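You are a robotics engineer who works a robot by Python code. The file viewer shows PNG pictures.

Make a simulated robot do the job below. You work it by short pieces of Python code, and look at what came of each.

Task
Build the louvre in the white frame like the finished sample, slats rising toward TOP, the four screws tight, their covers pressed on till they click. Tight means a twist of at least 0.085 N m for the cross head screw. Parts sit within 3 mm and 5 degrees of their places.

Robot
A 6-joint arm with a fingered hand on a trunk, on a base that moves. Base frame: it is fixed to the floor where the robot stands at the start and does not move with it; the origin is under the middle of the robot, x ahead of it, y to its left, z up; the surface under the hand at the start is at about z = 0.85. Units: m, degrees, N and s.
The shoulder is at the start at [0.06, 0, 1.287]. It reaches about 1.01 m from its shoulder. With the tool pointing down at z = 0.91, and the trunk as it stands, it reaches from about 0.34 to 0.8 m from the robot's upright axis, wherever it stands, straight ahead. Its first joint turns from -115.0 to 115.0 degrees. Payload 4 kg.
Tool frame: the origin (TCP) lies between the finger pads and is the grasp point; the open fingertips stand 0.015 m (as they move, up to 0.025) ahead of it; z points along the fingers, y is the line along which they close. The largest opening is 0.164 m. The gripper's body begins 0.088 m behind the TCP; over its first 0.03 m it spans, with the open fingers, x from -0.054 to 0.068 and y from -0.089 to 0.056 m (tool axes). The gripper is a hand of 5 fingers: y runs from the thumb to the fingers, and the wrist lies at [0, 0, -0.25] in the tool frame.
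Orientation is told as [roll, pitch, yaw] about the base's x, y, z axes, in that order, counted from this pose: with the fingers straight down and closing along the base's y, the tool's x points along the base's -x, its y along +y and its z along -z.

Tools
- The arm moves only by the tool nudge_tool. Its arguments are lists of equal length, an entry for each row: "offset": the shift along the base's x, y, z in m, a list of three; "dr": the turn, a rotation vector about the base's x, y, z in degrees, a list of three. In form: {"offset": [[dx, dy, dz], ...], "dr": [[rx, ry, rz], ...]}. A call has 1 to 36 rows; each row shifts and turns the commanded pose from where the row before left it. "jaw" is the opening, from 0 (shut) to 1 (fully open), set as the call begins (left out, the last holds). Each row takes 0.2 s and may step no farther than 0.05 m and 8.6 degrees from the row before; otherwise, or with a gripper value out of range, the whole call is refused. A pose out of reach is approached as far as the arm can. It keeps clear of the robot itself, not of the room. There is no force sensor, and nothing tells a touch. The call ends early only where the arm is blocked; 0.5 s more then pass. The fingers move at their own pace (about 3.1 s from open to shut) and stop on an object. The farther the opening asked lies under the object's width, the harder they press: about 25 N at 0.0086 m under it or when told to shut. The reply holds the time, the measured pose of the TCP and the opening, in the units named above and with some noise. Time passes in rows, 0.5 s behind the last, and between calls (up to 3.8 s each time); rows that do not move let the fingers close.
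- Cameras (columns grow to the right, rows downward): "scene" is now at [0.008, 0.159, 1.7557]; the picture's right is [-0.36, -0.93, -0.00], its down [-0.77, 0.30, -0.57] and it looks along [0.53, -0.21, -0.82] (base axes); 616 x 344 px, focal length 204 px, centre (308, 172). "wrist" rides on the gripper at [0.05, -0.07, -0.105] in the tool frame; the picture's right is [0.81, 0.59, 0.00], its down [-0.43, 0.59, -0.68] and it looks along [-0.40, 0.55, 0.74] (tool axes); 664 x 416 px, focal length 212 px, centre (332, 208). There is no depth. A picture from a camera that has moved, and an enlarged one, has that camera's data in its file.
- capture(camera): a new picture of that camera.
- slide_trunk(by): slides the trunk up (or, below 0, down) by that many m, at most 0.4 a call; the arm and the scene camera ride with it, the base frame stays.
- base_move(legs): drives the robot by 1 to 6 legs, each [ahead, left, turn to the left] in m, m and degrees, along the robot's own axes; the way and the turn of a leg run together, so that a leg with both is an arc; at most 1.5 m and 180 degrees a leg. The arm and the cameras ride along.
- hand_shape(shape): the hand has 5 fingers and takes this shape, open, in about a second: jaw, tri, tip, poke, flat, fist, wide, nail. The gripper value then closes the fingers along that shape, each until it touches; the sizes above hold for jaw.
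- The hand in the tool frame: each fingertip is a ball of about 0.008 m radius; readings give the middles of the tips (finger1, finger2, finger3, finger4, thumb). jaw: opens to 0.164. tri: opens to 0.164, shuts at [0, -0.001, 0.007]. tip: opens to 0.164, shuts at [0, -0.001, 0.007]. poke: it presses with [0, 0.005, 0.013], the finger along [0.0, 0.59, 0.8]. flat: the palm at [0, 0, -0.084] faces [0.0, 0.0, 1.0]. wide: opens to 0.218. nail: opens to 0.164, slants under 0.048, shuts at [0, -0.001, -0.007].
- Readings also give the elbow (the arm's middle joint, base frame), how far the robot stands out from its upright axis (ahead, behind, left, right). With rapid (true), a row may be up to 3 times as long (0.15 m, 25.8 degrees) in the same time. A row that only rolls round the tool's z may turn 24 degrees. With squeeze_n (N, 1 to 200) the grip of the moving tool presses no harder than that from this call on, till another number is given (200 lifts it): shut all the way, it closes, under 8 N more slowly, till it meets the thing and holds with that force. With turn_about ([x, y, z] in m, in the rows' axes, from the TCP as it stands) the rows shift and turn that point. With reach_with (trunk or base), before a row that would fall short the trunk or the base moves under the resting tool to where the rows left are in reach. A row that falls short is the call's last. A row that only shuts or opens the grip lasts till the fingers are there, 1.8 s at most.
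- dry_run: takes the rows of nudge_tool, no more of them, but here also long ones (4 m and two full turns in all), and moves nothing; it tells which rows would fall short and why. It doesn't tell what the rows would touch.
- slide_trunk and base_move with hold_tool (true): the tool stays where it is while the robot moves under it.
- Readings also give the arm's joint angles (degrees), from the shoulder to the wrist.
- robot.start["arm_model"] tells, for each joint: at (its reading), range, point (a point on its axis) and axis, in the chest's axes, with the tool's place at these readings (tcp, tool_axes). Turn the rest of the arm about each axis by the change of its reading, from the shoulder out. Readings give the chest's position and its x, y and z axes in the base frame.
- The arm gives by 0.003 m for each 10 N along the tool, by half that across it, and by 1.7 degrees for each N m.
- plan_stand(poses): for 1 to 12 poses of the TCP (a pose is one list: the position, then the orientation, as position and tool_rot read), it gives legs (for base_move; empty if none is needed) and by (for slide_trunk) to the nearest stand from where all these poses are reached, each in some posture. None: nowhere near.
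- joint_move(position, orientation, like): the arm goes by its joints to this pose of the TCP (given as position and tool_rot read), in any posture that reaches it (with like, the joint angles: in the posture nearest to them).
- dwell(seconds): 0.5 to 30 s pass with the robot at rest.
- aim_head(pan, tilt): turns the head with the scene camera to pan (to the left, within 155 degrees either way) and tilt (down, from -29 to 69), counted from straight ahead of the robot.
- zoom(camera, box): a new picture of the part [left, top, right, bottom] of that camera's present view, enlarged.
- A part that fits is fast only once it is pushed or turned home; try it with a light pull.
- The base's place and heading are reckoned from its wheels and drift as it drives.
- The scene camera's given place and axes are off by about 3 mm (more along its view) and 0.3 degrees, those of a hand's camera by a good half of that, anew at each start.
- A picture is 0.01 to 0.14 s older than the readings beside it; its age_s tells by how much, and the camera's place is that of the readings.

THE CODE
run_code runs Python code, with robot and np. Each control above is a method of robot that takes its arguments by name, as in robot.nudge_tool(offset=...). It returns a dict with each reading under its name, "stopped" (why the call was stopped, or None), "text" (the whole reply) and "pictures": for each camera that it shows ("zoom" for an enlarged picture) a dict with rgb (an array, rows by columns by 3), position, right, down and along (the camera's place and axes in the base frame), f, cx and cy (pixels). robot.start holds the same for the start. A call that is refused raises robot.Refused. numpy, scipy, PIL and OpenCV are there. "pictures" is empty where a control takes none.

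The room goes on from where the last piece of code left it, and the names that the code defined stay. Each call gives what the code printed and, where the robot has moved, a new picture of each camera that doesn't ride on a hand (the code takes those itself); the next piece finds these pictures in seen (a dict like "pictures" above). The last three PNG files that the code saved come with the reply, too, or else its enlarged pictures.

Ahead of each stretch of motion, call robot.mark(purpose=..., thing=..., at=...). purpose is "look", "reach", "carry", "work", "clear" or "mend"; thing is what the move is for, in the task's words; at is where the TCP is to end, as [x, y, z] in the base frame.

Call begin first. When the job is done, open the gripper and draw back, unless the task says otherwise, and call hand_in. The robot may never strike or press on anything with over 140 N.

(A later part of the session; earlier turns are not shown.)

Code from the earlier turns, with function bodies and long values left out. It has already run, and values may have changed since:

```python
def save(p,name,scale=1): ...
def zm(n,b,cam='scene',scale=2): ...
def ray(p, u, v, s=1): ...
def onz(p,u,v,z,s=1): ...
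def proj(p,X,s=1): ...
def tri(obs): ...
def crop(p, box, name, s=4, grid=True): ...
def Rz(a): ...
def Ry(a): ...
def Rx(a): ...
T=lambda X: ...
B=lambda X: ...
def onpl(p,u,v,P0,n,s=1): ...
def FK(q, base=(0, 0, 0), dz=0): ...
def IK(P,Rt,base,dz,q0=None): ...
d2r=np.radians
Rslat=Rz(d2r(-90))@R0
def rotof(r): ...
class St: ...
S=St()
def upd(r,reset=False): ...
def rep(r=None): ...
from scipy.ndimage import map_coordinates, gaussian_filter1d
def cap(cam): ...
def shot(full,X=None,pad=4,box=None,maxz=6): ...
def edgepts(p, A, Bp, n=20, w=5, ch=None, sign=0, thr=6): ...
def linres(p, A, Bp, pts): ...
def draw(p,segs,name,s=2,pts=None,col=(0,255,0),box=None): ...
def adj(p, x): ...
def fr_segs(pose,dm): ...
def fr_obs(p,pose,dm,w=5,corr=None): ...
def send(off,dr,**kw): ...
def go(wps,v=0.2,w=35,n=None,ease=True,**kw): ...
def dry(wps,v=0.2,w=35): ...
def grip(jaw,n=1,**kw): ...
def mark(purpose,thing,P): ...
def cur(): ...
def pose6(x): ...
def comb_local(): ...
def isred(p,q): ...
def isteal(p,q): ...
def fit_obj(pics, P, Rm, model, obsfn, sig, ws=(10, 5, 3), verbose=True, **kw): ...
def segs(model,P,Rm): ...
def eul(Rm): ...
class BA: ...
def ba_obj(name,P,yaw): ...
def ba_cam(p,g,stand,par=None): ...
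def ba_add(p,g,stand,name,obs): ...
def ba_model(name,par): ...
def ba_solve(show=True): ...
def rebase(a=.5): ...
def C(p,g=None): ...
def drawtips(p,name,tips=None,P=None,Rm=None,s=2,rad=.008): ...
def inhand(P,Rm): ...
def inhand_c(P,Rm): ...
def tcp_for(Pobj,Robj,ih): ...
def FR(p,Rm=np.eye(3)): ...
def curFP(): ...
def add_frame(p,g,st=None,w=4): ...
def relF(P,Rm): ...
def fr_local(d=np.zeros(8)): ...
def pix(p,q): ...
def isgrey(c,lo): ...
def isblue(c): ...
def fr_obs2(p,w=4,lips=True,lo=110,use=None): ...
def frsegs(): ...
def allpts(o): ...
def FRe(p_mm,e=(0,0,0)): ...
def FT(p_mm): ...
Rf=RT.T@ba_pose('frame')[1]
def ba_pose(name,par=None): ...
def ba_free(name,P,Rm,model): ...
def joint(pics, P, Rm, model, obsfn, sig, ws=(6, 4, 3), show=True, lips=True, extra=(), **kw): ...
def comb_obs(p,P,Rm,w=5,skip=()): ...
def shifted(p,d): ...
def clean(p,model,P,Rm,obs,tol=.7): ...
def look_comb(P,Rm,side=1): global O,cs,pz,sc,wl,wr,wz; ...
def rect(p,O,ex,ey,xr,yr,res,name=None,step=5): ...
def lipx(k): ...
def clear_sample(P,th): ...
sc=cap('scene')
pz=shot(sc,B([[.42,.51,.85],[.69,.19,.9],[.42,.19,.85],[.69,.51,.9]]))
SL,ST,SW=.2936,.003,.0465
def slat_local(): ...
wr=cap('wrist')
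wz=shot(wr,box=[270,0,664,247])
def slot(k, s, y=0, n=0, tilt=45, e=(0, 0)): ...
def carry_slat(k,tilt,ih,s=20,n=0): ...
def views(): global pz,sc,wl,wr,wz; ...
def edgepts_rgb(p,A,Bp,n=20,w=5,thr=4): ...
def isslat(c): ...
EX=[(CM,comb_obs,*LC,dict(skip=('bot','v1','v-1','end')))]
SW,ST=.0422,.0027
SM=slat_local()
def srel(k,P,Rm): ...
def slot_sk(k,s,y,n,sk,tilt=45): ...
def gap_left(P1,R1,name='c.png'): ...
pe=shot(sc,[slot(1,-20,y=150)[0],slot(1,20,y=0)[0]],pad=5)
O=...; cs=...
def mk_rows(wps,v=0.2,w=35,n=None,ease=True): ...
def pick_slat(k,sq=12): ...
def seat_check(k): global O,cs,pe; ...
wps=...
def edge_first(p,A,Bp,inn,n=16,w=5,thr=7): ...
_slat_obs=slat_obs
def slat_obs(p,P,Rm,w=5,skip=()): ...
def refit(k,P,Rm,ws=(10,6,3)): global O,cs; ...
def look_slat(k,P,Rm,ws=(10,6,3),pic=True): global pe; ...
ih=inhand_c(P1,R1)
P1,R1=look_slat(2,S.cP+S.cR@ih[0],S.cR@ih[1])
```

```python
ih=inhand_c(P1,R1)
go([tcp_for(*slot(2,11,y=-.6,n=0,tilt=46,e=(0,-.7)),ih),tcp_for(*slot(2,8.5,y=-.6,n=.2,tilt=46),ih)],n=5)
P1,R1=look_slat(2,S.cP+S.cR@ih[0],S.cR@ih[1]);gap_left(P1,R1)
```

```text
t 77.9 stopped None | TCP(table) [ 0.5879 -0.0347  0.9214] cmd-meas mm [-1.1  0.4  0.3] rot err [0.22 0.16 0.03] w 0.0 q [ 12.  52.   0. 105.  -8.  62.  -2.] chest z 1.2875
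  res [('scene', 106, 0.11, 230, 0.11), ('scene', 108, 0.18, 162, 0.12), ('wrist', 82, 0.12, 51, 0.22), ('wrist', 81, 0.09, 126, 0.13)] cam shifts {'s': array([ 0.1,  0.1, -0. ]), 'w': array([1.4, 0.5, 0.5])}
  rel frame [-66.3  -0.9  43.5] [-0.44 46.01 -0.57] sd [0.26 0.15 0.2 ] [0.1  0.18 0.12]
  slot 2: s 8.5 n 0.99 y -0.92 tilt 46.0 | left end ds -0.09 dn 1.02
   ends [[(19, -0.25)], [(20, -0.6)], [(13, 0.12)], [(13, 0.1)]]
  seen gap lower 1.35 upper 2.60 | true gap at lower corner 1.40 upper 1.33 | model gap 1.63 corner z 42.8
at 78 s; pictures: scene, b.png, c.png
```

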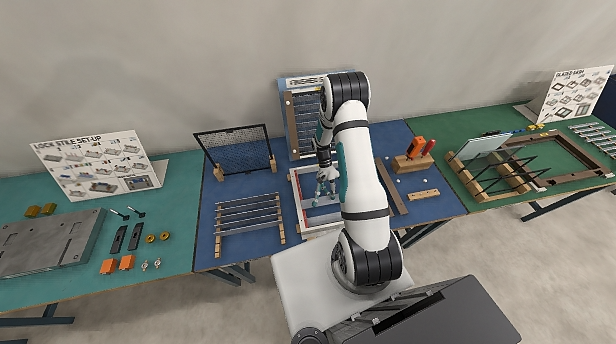

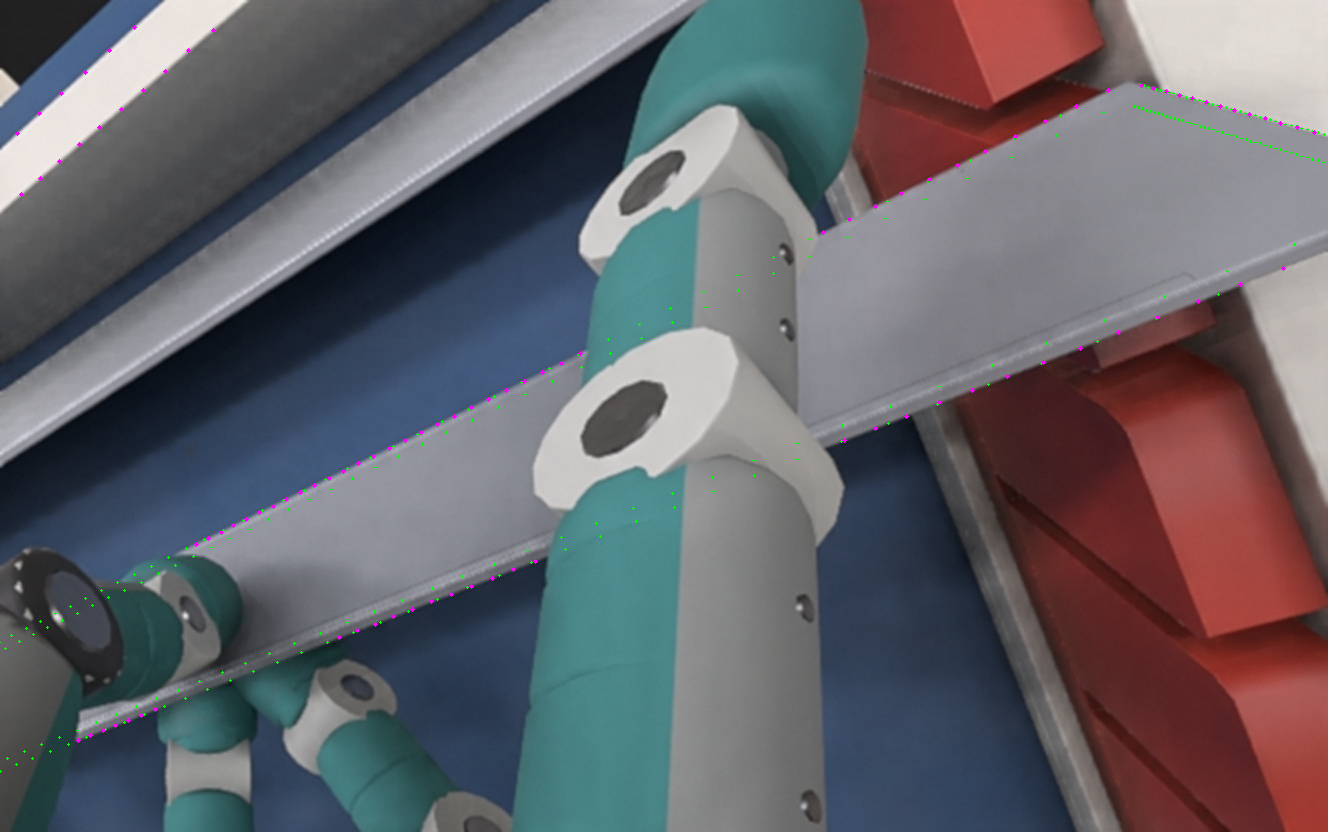

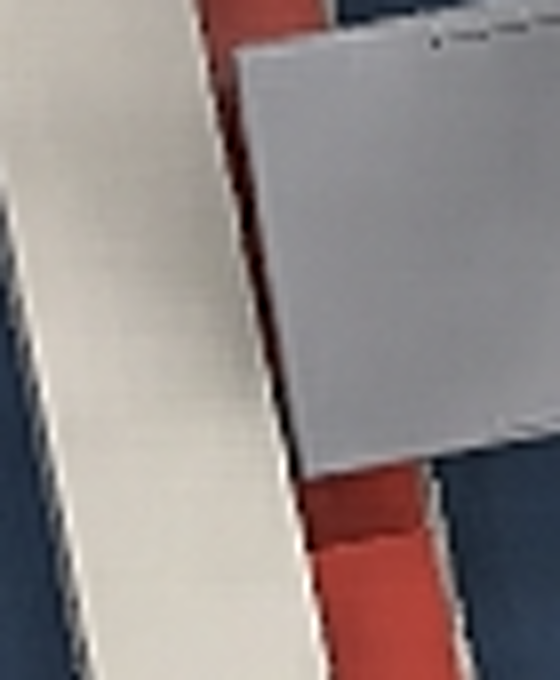

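```python
ih=inhand_c(P1,R1)
go([tcp_for(*slot(2,7,y=-.65,n=0,tilt=46,e=(0,.1)),ih),tcp_for(*slot(2,-1.5,y=-.65,n=0,tilt=46,e=(0,.1)),ih)],n=5)
P1,R1=look_slat(2,S.cP+S.cR@ih[0],S.cR@ih[1]);gap_left(P1,R1)
```

```text
t 79.4 stopped None | TCP(table) [ 0.5806 -0.0339  0.9143] cmd-meas mm [-1.5 -0.1  1. ] rot err [ 0.07  0.29 -0.24] w 0.0 q [ 12.  53.   0. 106.  -8.  61.  -3.] chest z 1.2875
  res [('scene', 106, 0.15, 232, 0.08), ('scene', 102, 0.1, 165, 0.12), ('wrist', 79, 0.11, 44, 0.33), ('wrist', 80, 0.1, 111, 0.11)] cam shifts {'s': array([ 0.1,  0. , -0. ]), 'w': array([1.4, 1.2, 0.5])}
  rel frame [-74.2  -0.1  37.6] [ 2.37 46.54  0.87] sd [0.25 0.16 0.2 ] [0.1  0.19 0.12]
  slot 2: s -1.3 n -0.40 y -0.12 tilt 46.6 | left end ds 4.48 dn -1.41
   ends [[(20, -0.31)], [(18, -0.73)], [(10, 0.14)], [(10, 0.12)]]
  seen gap lower 0.65 upper 2.58 | true gap at lower corner 0.50 upper 1.60 | model gap 0.94 corner z 41.8
at 79 s; pictures: scene, b.png, c.png
```

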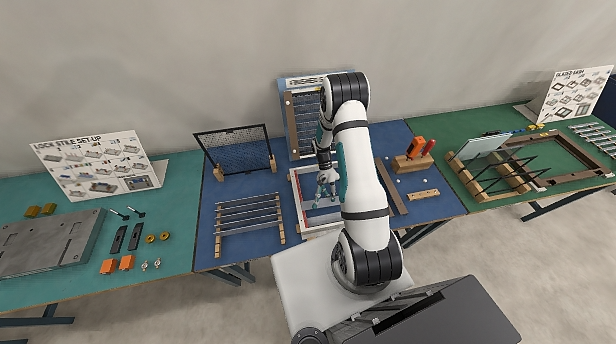

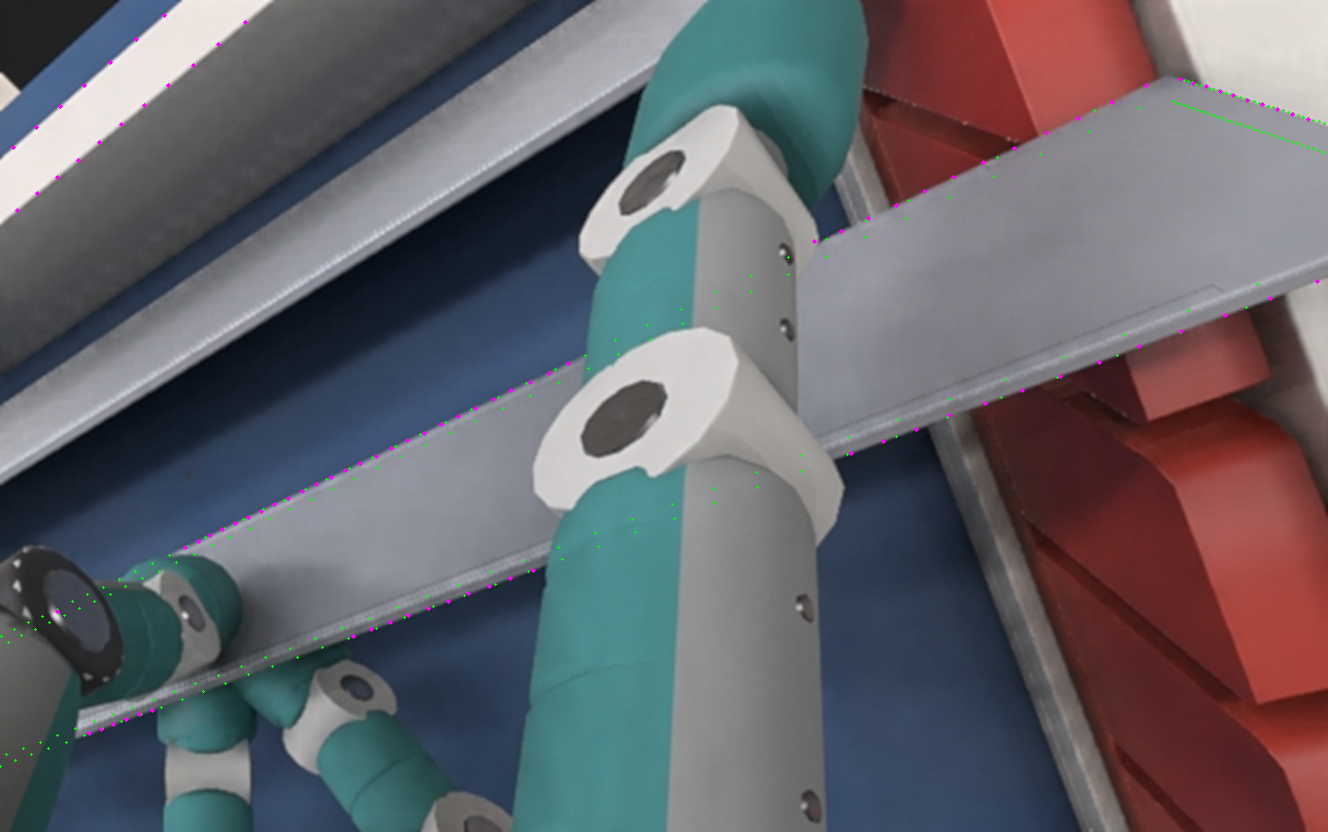

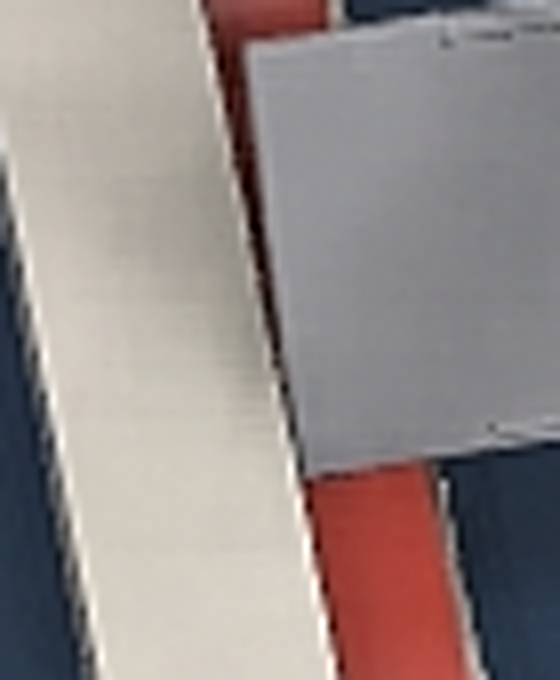

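```python
ih=inhand_c(P1,R1)
sk=np.degrees(4.48/146.8)
go([tcp_for(*slot(2,.8,y=-.2,n=0,tilt=46.5,e=(sk,.4)),ih),tcp_for(*slot(2,1.2,y=-.4,n=1.1,tilt=46,e=(sk,-.05)),ih)],n=4)
P1,R1=look_slat(2,S.cP+S.cR@ih[0],S.cR@ih[1]);gap_left(P1,R1)
```

```text
t 80.7 stopped None | TCP(table) [ 0.5825 -0.0339  0.9165] cmd-meas mm [-0.8 -0.4 -0.2] rot err [-0.32  0.06 -0.11] w 0.0 q [ 13.  52.   0. 106.  -8.  61.  -3.] chest z 1.2875
  res [('scene', 105, 0.12, 231, 0.1), ('scene', 107, 0.16, 166, 0.15), ('wrist', 78, 0.08, 41, 0.16), ('wrist', 79, 0.07, 101, 0.07)] cam shifts {'s': array([ 0.1,  0. , -0.1]), 'w': array([ 0.6,  1.1, -0.1])}
  rel frame [-72.2  -0.6  38.9] [ 0.44 45.14  0.02] sd [0.25 0.15 0.2 ] [0.1  0.18 0.12]
  slot 2: s 1.0 n 0.06 y -0.61 tilt 45.1 | left end ds 1.10 dn -0.03
   ends [[(19, -0.31)], [(19, -0.76)], [(12, 0.12)], [(11, 0.11)]]
  seen gap lower 0.79 upper 2.25 | true gap at lower corner 0.90 upper 1.16 | model gap 1.33 corner z 39.7
at 81 s; pictures: scene, b.png, c.png
```

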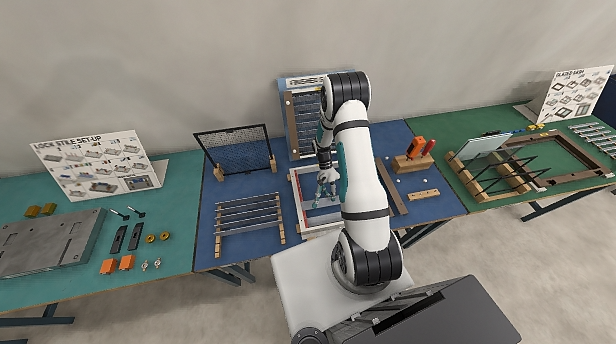

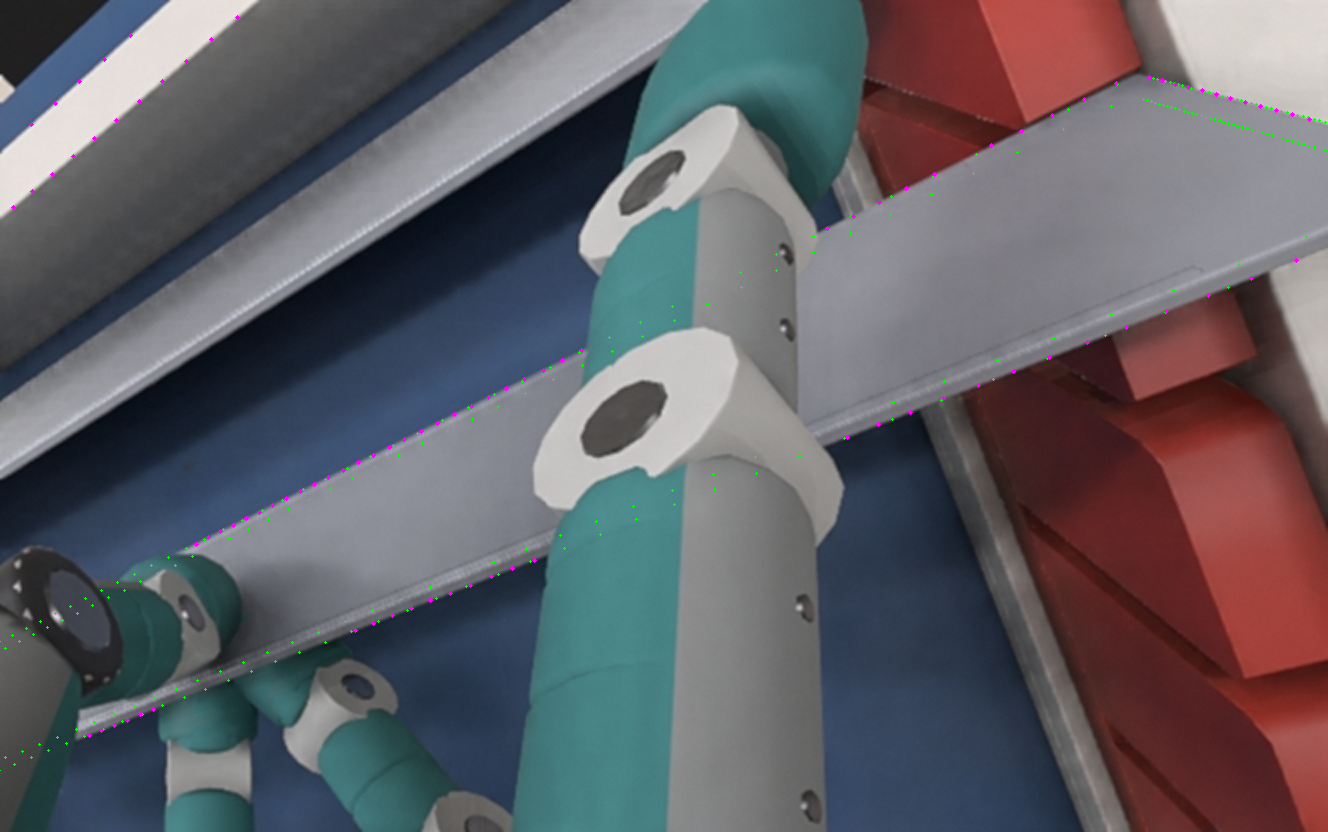

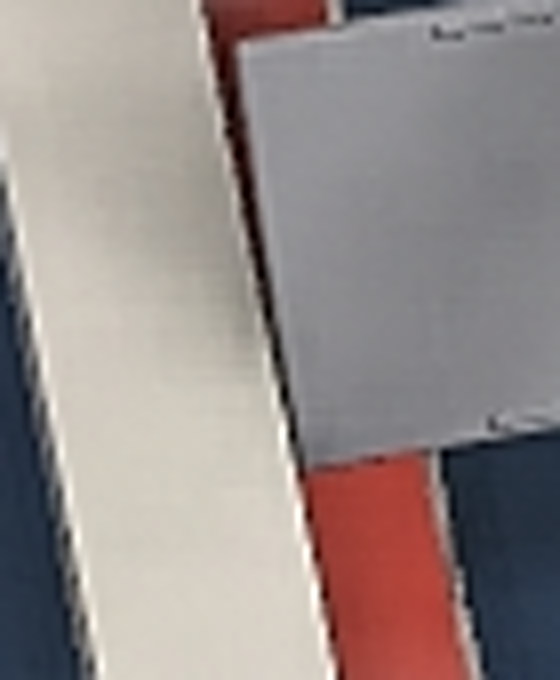

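```python
ih=inhand_c(P1,R1)
go([tcp_for(*slot(2,-2,y=-.7,n=.6,tilt=45.2),ih),tcp_for(*slot(2,-12,y=-.7,n=.6,tilt=45.2),ih)],n=5)
P1,R1=look_slat(2,S.cP+S.cR@ih[0],S.cR@ih[1],pic=False)
if S.sr[0]<-9 and abs(S.sr[4])<3:
    mark('clear','slat 2 in its slots',cur()[0]);grip(0.07,n=3);seat_check(2)
```

```text
t 82.2 stopped None | TCP(table) [ 0.5736 -0.0344  0.9069] cmd-meas mm [-0.8  0.3 -0.3] rot err [ 0.2  -0.09  0.19] w 0.0 q [ 12.  53.   0. 107.  -8.  59.  -2.] chest z 1.2875
  res [('scene', 93, 0.1, 228, 0.08), ('scene', 96, 0.09, 167, 0.14), ('wrist', 71, 0.11, 36, 0.15), ('wrist', 70, 0.1, 83, 0.05)] cam shifts {'s': array([ 0.1,  0. , -0.1]), 'w': array([-0.2,  0. , -0.4])}
  rel frame [-80.3  -1.2  29.5] [-0.35 45.37 -0.24] sd [0.25 0.18 0.21] [0.11 0.2  0.13]
  slot 2: s -11.4 n 1.02 y -1.19 tilt 45.4 | left end ds -0.46 dn 0.43
   ends [[(13, -0.16)], [(12, -0.79)], [(8, 0.26)], [(7, 0.11)]]
t 84.0 stopped None | TCP(table) [ 0.5739 -0.0342  0.9064] cmd-meas mm [-1.1  0.2  0.2] rot err [ 0.1  -0.1   0.19] w 0.0122 q [ 12.  53.   0. 107.  -8.  59.  -2.] chest z 1.2875
  res [('scene', 88, 0.33, 230, 0.1), ('scene', 89, 0.56, 158, 0.14), ('wrist', 77, 0.07, 36, 0.08), ('wrist', 76, 0.17, 86, 0.06)] cam shifts {'s': array([ 0. , -0. , -0.3]), 'w': array([-0.3,  0.1, -0.5])}
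  rel frame [-99.9  -0.   11.6] [-0.21 45.91 -0.07] sd [0.21 1.   0.24] [0.17 0.18 0.15]
  slot 2: s -37.9 n -0.22 y -0.00 tilt 45.9 | left end ds -0.40 dn 0.12
at 84 s; pictures: scene, a.png, b.png
```

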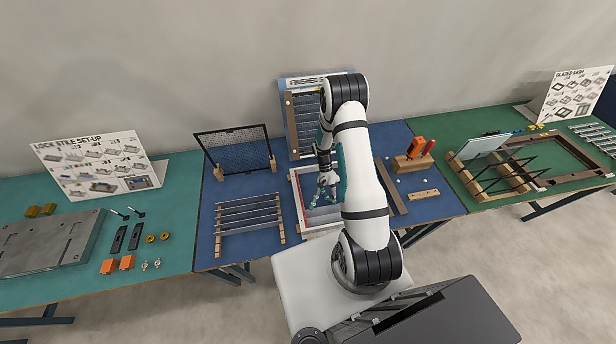

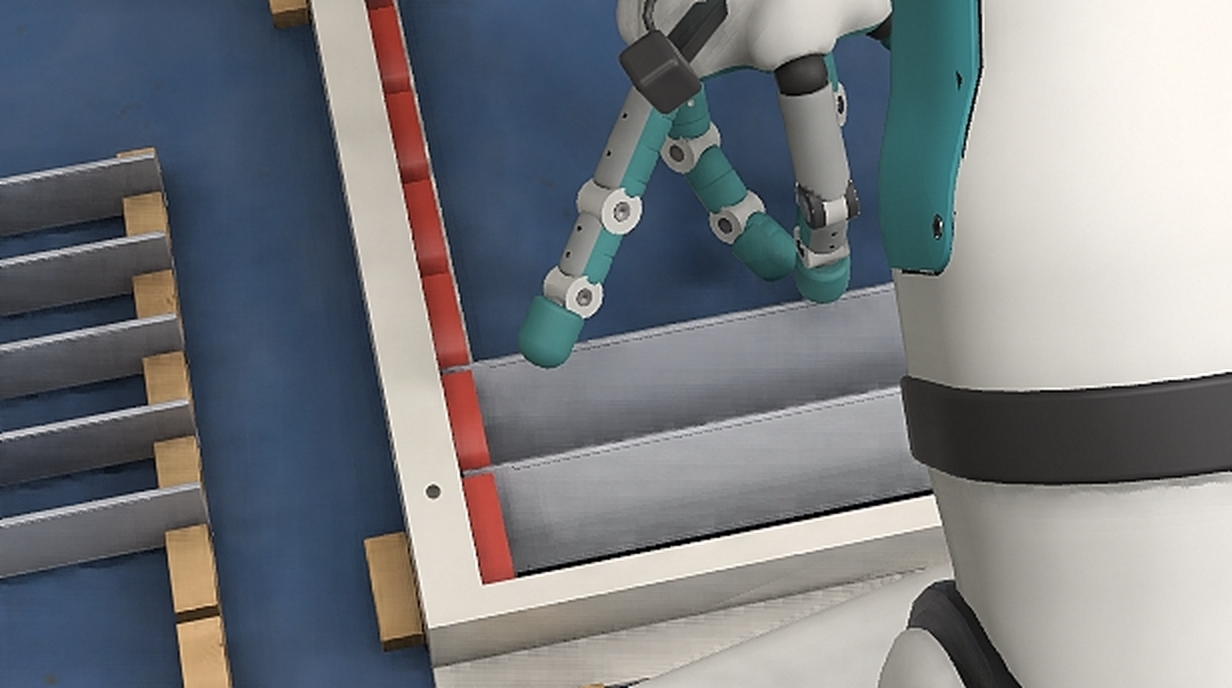

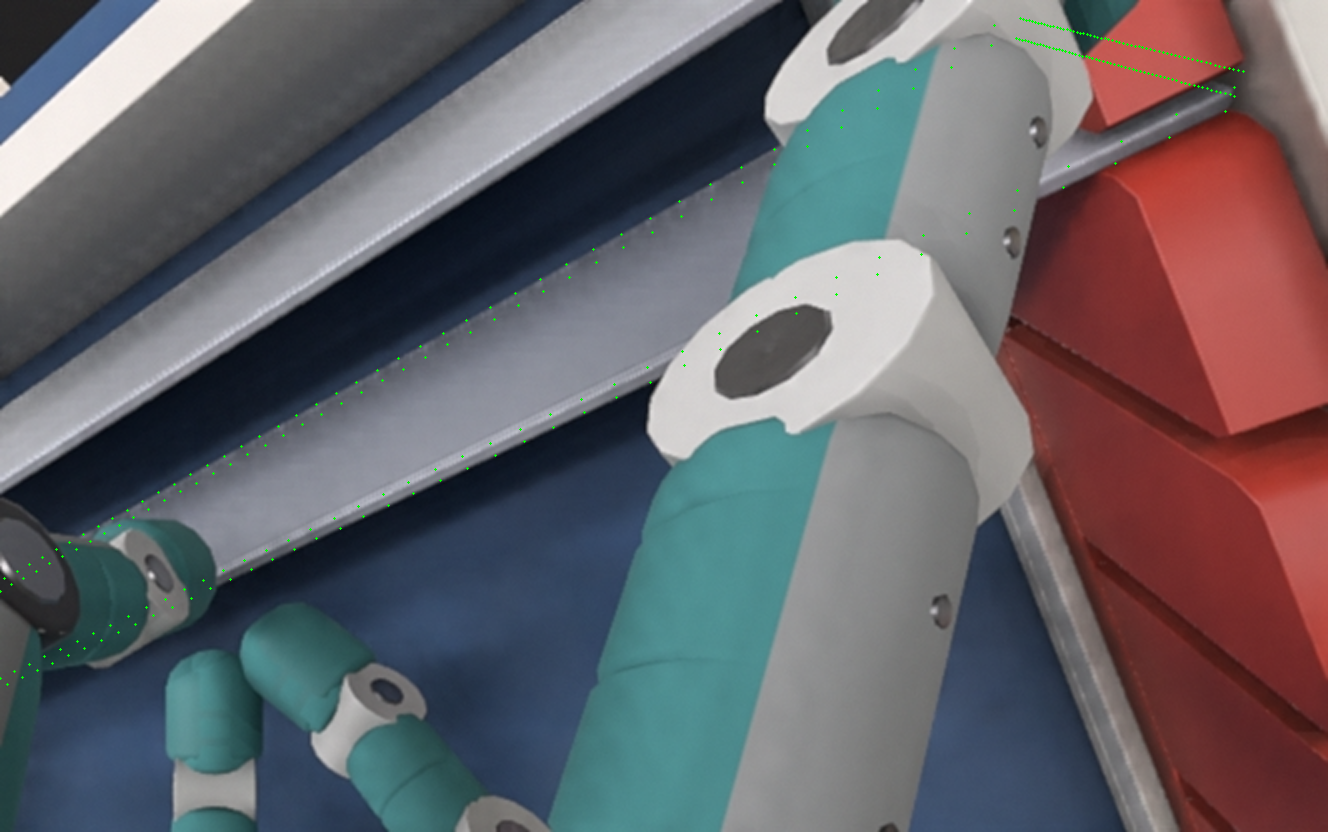

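```python
IH1=(np.array([.0003,-.001,.0383]),Rslat.T@Ry(d2r(2)))
def carry_slat(k,tilt,ih,s=20,n=0,y=-.9):
    tg=tcp_for(*slot(k,s,y=y,n=n,tilt=tilt),ih);mark('carry','slat %d into its slots'%k,tg[0]);p0,r0=cur()
    m1=p0+[0,0,.03];m2=p0+[.15*(tg[0][0]-p0[0]),-.04,.066];m3=np.array([p0[0]+.8*(tg[0][0]-p0[0]),.05,.962])
    return go([(m1,r0),(m2,Ry(d2r(4))@r0),(m3,Ry(d2r(tilt*.75))@r0),tg],v=.2,w=35)
pick_slat(3,sq=22)
carry_slat(3,46,IH1,s=19,n=1)
P1,R1=look_slat(3,S.P+S.R@IH1[0],S.R@IH1[1]);gap_left(P1,R1);print(inhand(P1,R1)[0])
```

```text
t 87.5 stopped None | TCP(table) [0.5319 0.3564 0.8961] cmd-meas mm [-1.9 -1.5 -0.3] rot err [ 0.1   0.3  -0.31] w 0.02 q [-41.  43.   0. 117.  -0.  19.  51.] chest z 1.2869
t 89.0 stopped None | TCP(table) [0.5309 0.3557 0.8952] cmd-meas mm [-0.9 -0.8  0.6] rot err [ 0.1   0.2  -0.31] w 0.0009 q [-41.  44.   0. 117.  -0.  19.  51.] chest z 1.2868
[[0.1045, -0.0343, -0.0036], [0.0064, 0.006, 0.007], [-0.0053, 0.0062, 0.0079], [-0.1057, -0.0345, -0.0052], [0.0, -0.0057, 0.0047]]
t 92.5 stopped None | TCP(table) [ 0.6429 -0.0376  0.9294] cmd-meas mm [-3.7  1.3 -1.3] rot err [-0.2   0.2  -0.12] w 0.0015 q [15. 59.  0. 90. -3. 75. -3.] chest z 1.2866
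  res [('scene', 124, 0.14, 197, 0.09), ('scene', 121, 0.07, 141, 0.14), ('wrist', 81, 0.11, 25, 0.58), ('wrist', 84, 0.1, 107, 0.12)] cam shifts {'s': array([ 0.1,  0. , -0. ]), 'w': array([ 0.8,  1.1, -0.1])}
  rel frame [-13.9  -3.4  53.4] [-0.99 50.69 -0.87] sd [0.3  0.16 0.17] [0.08 0.18 0.11]
  slot 3: s 23.0 n 1.53 y -3.43 tilt 50.7 | left end ds -0.94 dn 1.32
   ends [[(20, -0.15)], [(20, -0.21)], [(19, 0.07)], [(18, 0.08)]]
  seen gap lower 4.90 upper 5.44 | true gap at lower corner 4.66 upper 3.46 | model gap 4.10 corner z 51.8
[-0.001  -0.0023  0.0378]
at 92 s; pictures: scene, b.png, c.png
```

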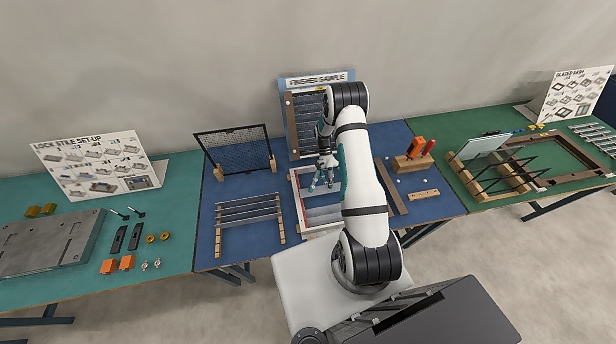

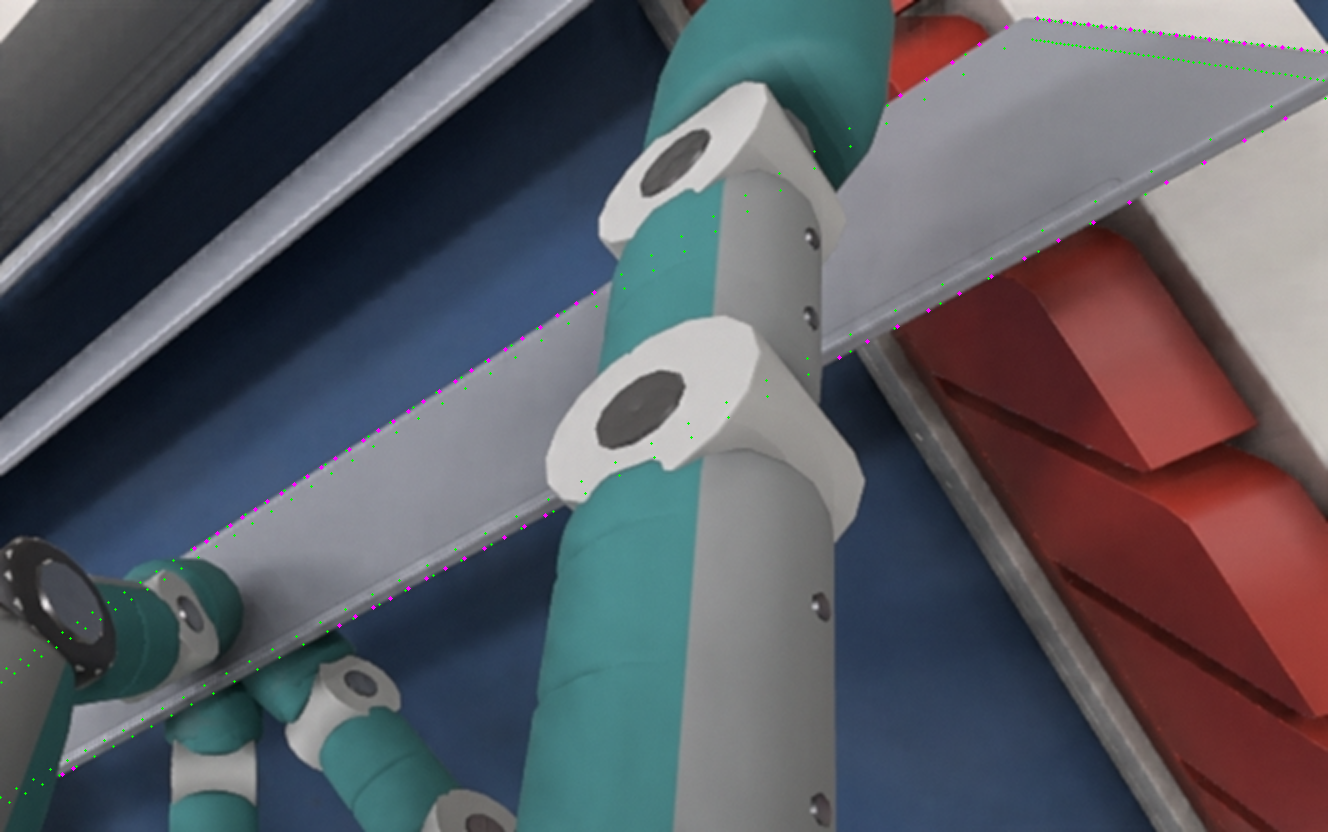

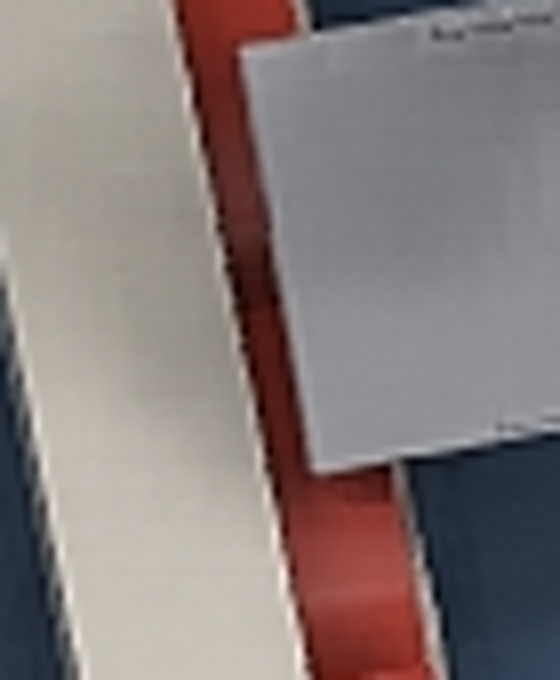

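```python
BIAS=np.array([-1.0,.1,.1])/1000
def ih_settled(P,Rm,k=.8):
    tr=(T(S.cP-S.P)-BIAS)*k
    Pc=S.cP-B(tr);return S.cR.T@(P-Pc),S.cR.T@Rm
ih=ih_settled(P1,R1)
go([tcp_for(*slot(3,15.5,y=-.95,n=1,tilt=46),ih)],n=4)
P1,R1=look_slat(3,S.cP+S.cR@ih[0],S.cR@ih[1],pic=False);gap_left(P1,R1)
```

```text
t 93.8 stopped None | TCP(table) [ 0.6357 -0.0336  0.9268] cmd-meas mm [-2.2 -1.3 -0.4] rot err [-0.09  0.11  0.04] w 0.0016 q [15. 55.  0. 96. -3. 68. -3.] chest z 1.2866
  res [('scene', 123, 0.14, 222, 0.1), ('scene', 123, 0.09, 160, 0.17), ('wrist', 87, 0.11, 31, 0.67), ('wrist', 85, 0.09, 125, 0.19)] cam shifts {'s': array([ 0.1,  0. , -0. ]), 'w': array([ 1.1, -0.2,  0.4])}
  rel frame [-18.4  -0.5  49.1] [-0.28 46.1  -0.26] sd [0.29 0.15 0.17] [0.08 0.17 0.11]
  slot 3: s 16.7 n 1.32 y -0.54 tilt 46.1 | left end ds -0.24 dn 0.45
   ends [[(20, -0.16)], [(20, -0.36)], [(19, 0.06)], [(19, 0.07)]]
  seen gap lower 1.53 upper 2.10 | true gap at lower corner 1.28 upper 0.41 | model gap 1.19 corner z 48.6
at 94 s; pictures: scene, c.png
```

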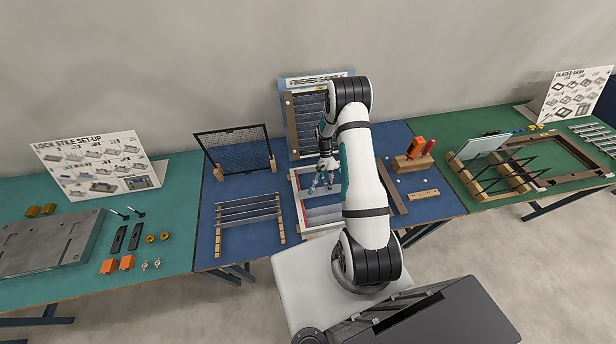

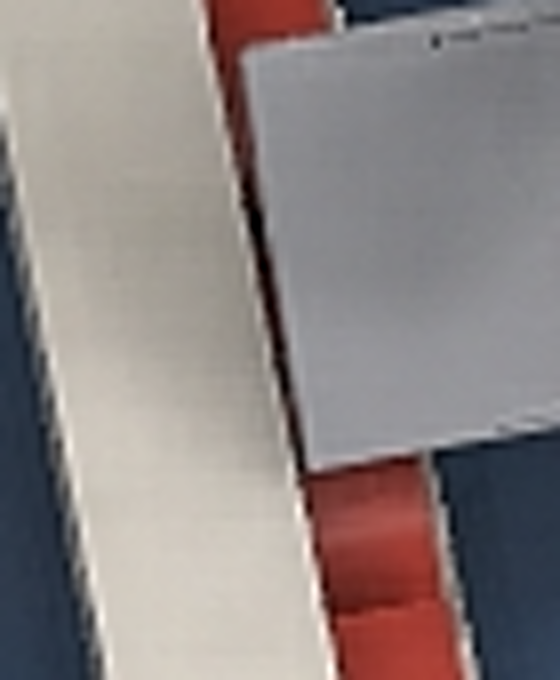

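```python
def enter(k,P1,R1,y=-.9,n=.8,s=-2,tilt=46):
    ih=inhand_c(P1,R1)
    go([tcp_for(*slot(k,S.sr[0]-3,y=y,n=n+.1,tilt=tilt),ih),tcp_for(*slot(k,s,y=y,n=n,tilt=tilt),ih)],v=.025,w=5)
    P1,R1=look_slat(k,S.cP+S.cR@ih[0],S.cR@ih[1],pic=False);gap_left(P1,R1);return P1,R1
def deeper(k,P1,R1,y=-.9,n=.8,s=-12,tilt=45.3):
    ih=inhand_c(P1,R1)
    go([tcp_for(*slot(k,s,y=y,n=n,tilt=tilt),ih)],n=4)
    P1,R1=look_slat(k,S.cP+S.cR@ih[0],S.cR@ih[1],pic=False)
    if S.sr[0]<-8.5 and abs(S.sr[4])<3:
        mark('clear','slat %d in its slots'%k,cur()[0]);grip(0.07,n=3);seat_check(k)
    return P1,R1
P1,R1=enter(3,P1,R1)
if abs(S.sr[4])<2 and S.sr[0]<0: P1,R1=deeper(3,P1,R1)
```

```text
t 95.2 stopped None | TCP(table) [ 0.622  -0.0362  0.9159] cmd-meas mm [-2.1  0.9 -2.3] rot err [ 0.21 -0.1  -0.01] w 0.001 q [15. 56.  0. 98. -3. 66. -3.] chest z 1.2868
  res [('scene', 115, 0.08, 231, 0.11), ('scene', 113, 0.12, 144, 0.23), ('wrist', 78, 0.14, 30, 0.22), ('wrist', 83, 0.09, 108, 0.11)] cam shifts {'s': array([ 0.1, -0. , -0. ]), 'w': array([ 0.5, -0.2, -0.4])}
  rel frame [-32.5  -3.4  40.8] [-4.97 49.31 -2.46] sd [0.25 0.16 0.18] [0.08 0.18 0.12]
  slot 3: s 0.8 n -2.75 y -3.37 tilt 49.4 | left end ds -8.23 dn 3.50
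   ends [[(16, -0.28)], [(16, -0.3)], [(16, 0.14)], [(17, 0.02)]]
  seen gap lower 1.58 upper 2.89 | true gap at lower corner 2.70 upper 2.58 | model gap 4.28 corner z 32.5
at 95 s; pictures: scene, c.png
```

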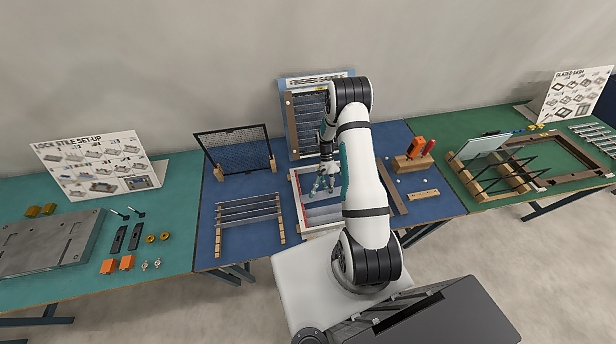

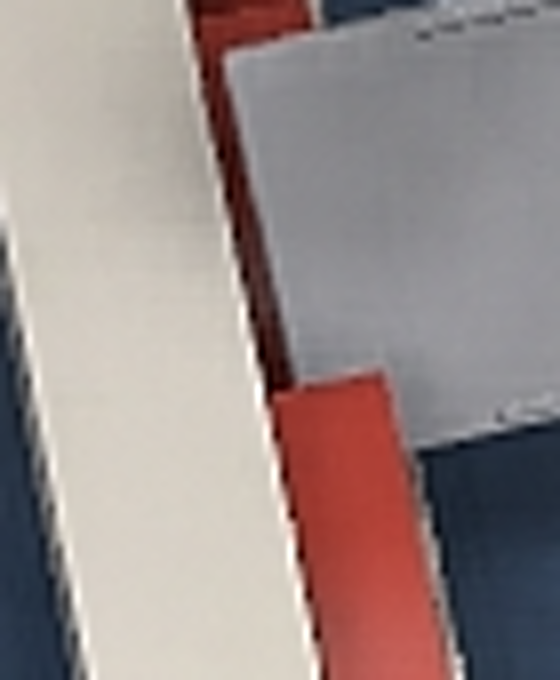

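```python
p0,r0=cur();d_=Rf@np.array([.7071,0,.7071])
mark('mend','slat 3, caught on the rim',p0+d_*.013)
go([(p0+d_*.009+[0,.0004,0],r0),(p0+d_*.012+[0,.0011,0],r0)],n=4)
P1,R1=look_slat(3,*slot(3,10,-.8,.8,tilt=47,e=(-.7,0)),ws=(14,10,6,3));gap_left(P1,R1)
```

```text
t 96.5 stopped None | TCP(table) [ 0.63   -0.0343  0.9223] cmd-meas mm [-1.6  0.1 -0.2] rot err [ 0.11 -0.1   0.09] w 0.0013 q [15. 55.  0. 97. -3. 67. -3.] chest z 1.2866
  res [('scene', 122, 0.12, 227, 0.09), ('scene', 123, 0.07, 160, 0.16), ('wrist', 88, 0.08, 29, 0.44), ('wrist', 88, 0.08, 123, 0.19)] cam shifts {'s': array([ 0.1,  0. , -0. ]), 'w': array([-0.5,  0.5,  0.3])}
  rel frame [-24.6  -0.8  46.9] [-1.75 49.65 -1.53] sd [0.26 0.15 0.16] [0.08 0.17 0.11]
  slot 3: s 10.8 n -1.46 y -0.76 tilt 49.7 | left end ds -1.71 dn 2.40
   ends [[(20, -0.1)], [(20, -0.45)], [(20, 0.05)], [(20, 0.12)]]
  seen gap lower 1.39 upper 1.75 | true gap at lower corner 1.46 upper 0.47 | model gap 1.43 corner z 44.0
at 96 s; pictures: scene, b.png, c.png
```

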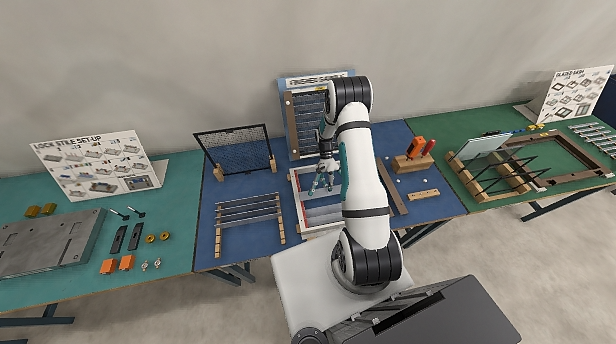

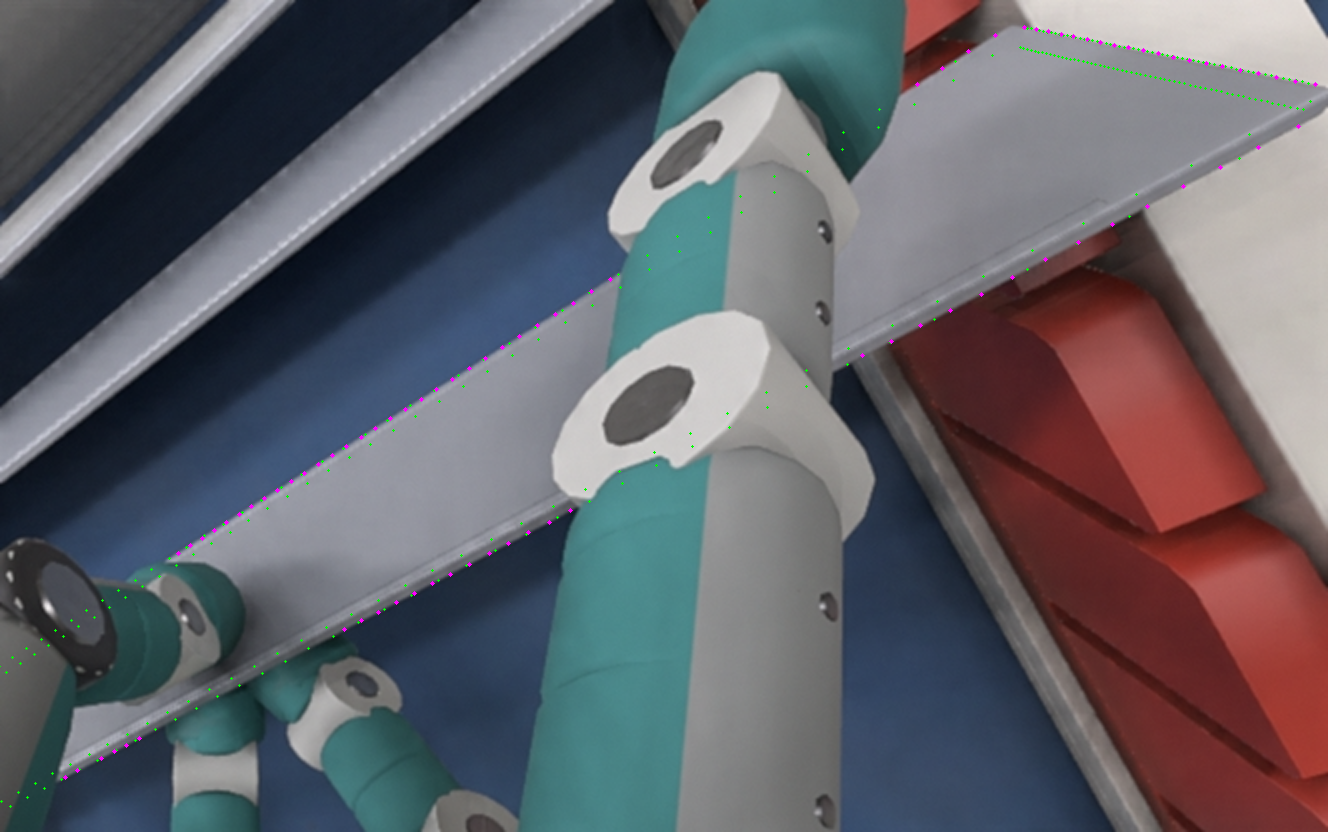

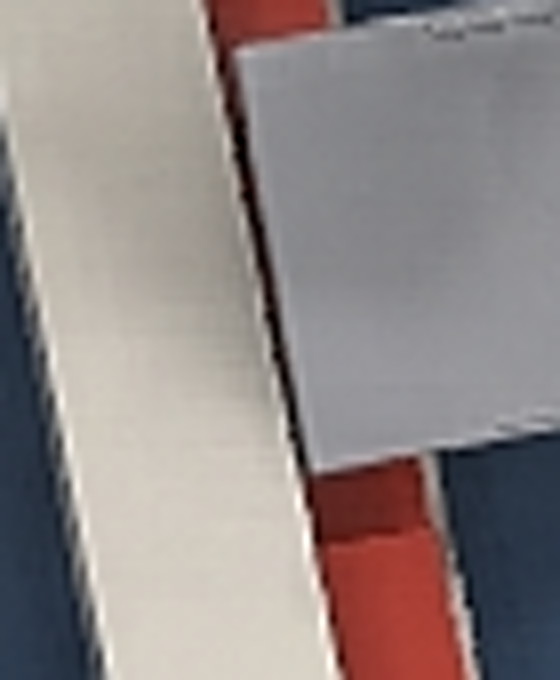

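```python
ih=inhand_c(P1,R1)
mark('carry','slat 3 into its slots',tcp_for(*slot(3,-11),ih)[0])
go([tcp_for(*slot(3,12,y=-.55,n=0,tilt=47.5,e=(-.3,-.4)),ih),tcp_for(*slot(3,8,y=-.55,n=.8,tilt=46.5),ih)],n=5)
P1,R1=look_slat(3,S.cP+S.cR@ih[0],S.cR@ih[1],pic=False);gap_left(P1,R1)
```

```text
t 98.0 stopped None | TCP(table) [ 0.6269 -0.0345  0.9215] cmd-meas mm [-0.3  0.1 -1.7] rot err [ 0.22 -0.17 -0.11] w 0.0015 q [ 15.  53.   0. 100.  -2.  63.  -5.] chest z 1.2866
  res [('scene', 123, 0.11, 225, 0.1), ('scene', 125, 0.11, 155, 0.18), ('wrist', 90, 0.11, 43, 0.22), ('wrist', 91, 0.08, 142, 0.29)] cam shifts {'s': array([0.1, 0.1, 0. ]), 'w': array([0.3, 0.2, 0.7])}
  rel frame [-26.2  -0.7  44.3] [-0.67 47.6   0.01] sd [0.26 0.15 0.16] [0.08 0.17 0.12]
  slot 3: s 7.8 n -0.80 y -0.66 tilt 47.6 | left end ds -1.73 dn -0.09
   ends [[(20, -0.1)], [(20, -0.49)], [(20, 0.05)], [(20, 0.11)]]
  seen gap lower 1.08 upper 1.40 | true gap at lower corner 1.20 upper 0.05 | model gap 1.30 corner z 43.2
at 98 s; pictures: scene, c.png
```

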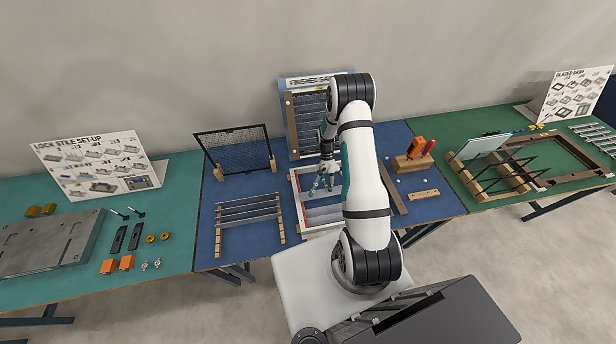

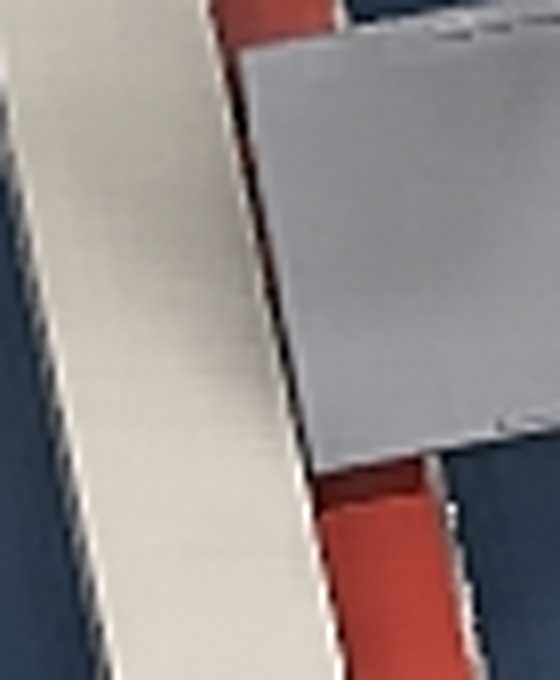

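```python
ih=inhand_c(P1,R1)
go([tcp_for(*slot(3,6.5,y=-.6,n=.9,tilt=47),ih),tcp_for(*slot(3,0,y=-.6,n=.9,tilt=46.5),ih)],n=5)
P1,R1=look_slat(3,S.cP+S.cR@ih[0],S.cR@ih[1],pic=False);gap_left(P1,R1)
if abs(S.sr[4])<1.6 and S.sr[0]<1.2: P1,R1=deeper(3,P1,R1,y=-.7,s=-11.5)
```

```text
t 99.5 stopped None | TCP(table) [ 0.6224 -0.0345  0.915 ] cmd-meas mm [-0.6 -0.2 -1.5] rot err [-0.13  0.12 -0.06] w 0.0013 q [ 16.  53.   0. 101.  -2.  60.  -6.] chest z 1.2866
  res [('scene', 124, 0.12, 232, 0.08), ('scene', 125, 0.07, 151, 0.17), ('wrist', 89, 0.09, 36, 0.26), ('wrist', 91, 0.06, 131, 0.28)] cam shifts {'s': array([0.1, 0. , 0. ]), 'w': array([1.1, 0.3, 0.7])}
  rel frame [-30.8  -0.2  37.6] [ 0.98 47.75 -0.31] sd [0.25 0.17 0.16] [0.08 0.17 0.12]
  slot 3: s -0.2 n 0.69 y -0.21 tilt 47.7 | left end ds 3.08 dn 0.69
   ends [[(18, -0.27)], [(18, -0.66)], [(20, 0.01)], [(20, 0.03)]]
  seen gap lower 0.79 upper 2.07 | true gap at lower corner 0.79 upper 1.07 | model gap 0.92 corner z 39.3
at 99 s; pictures: scene, c.png
```

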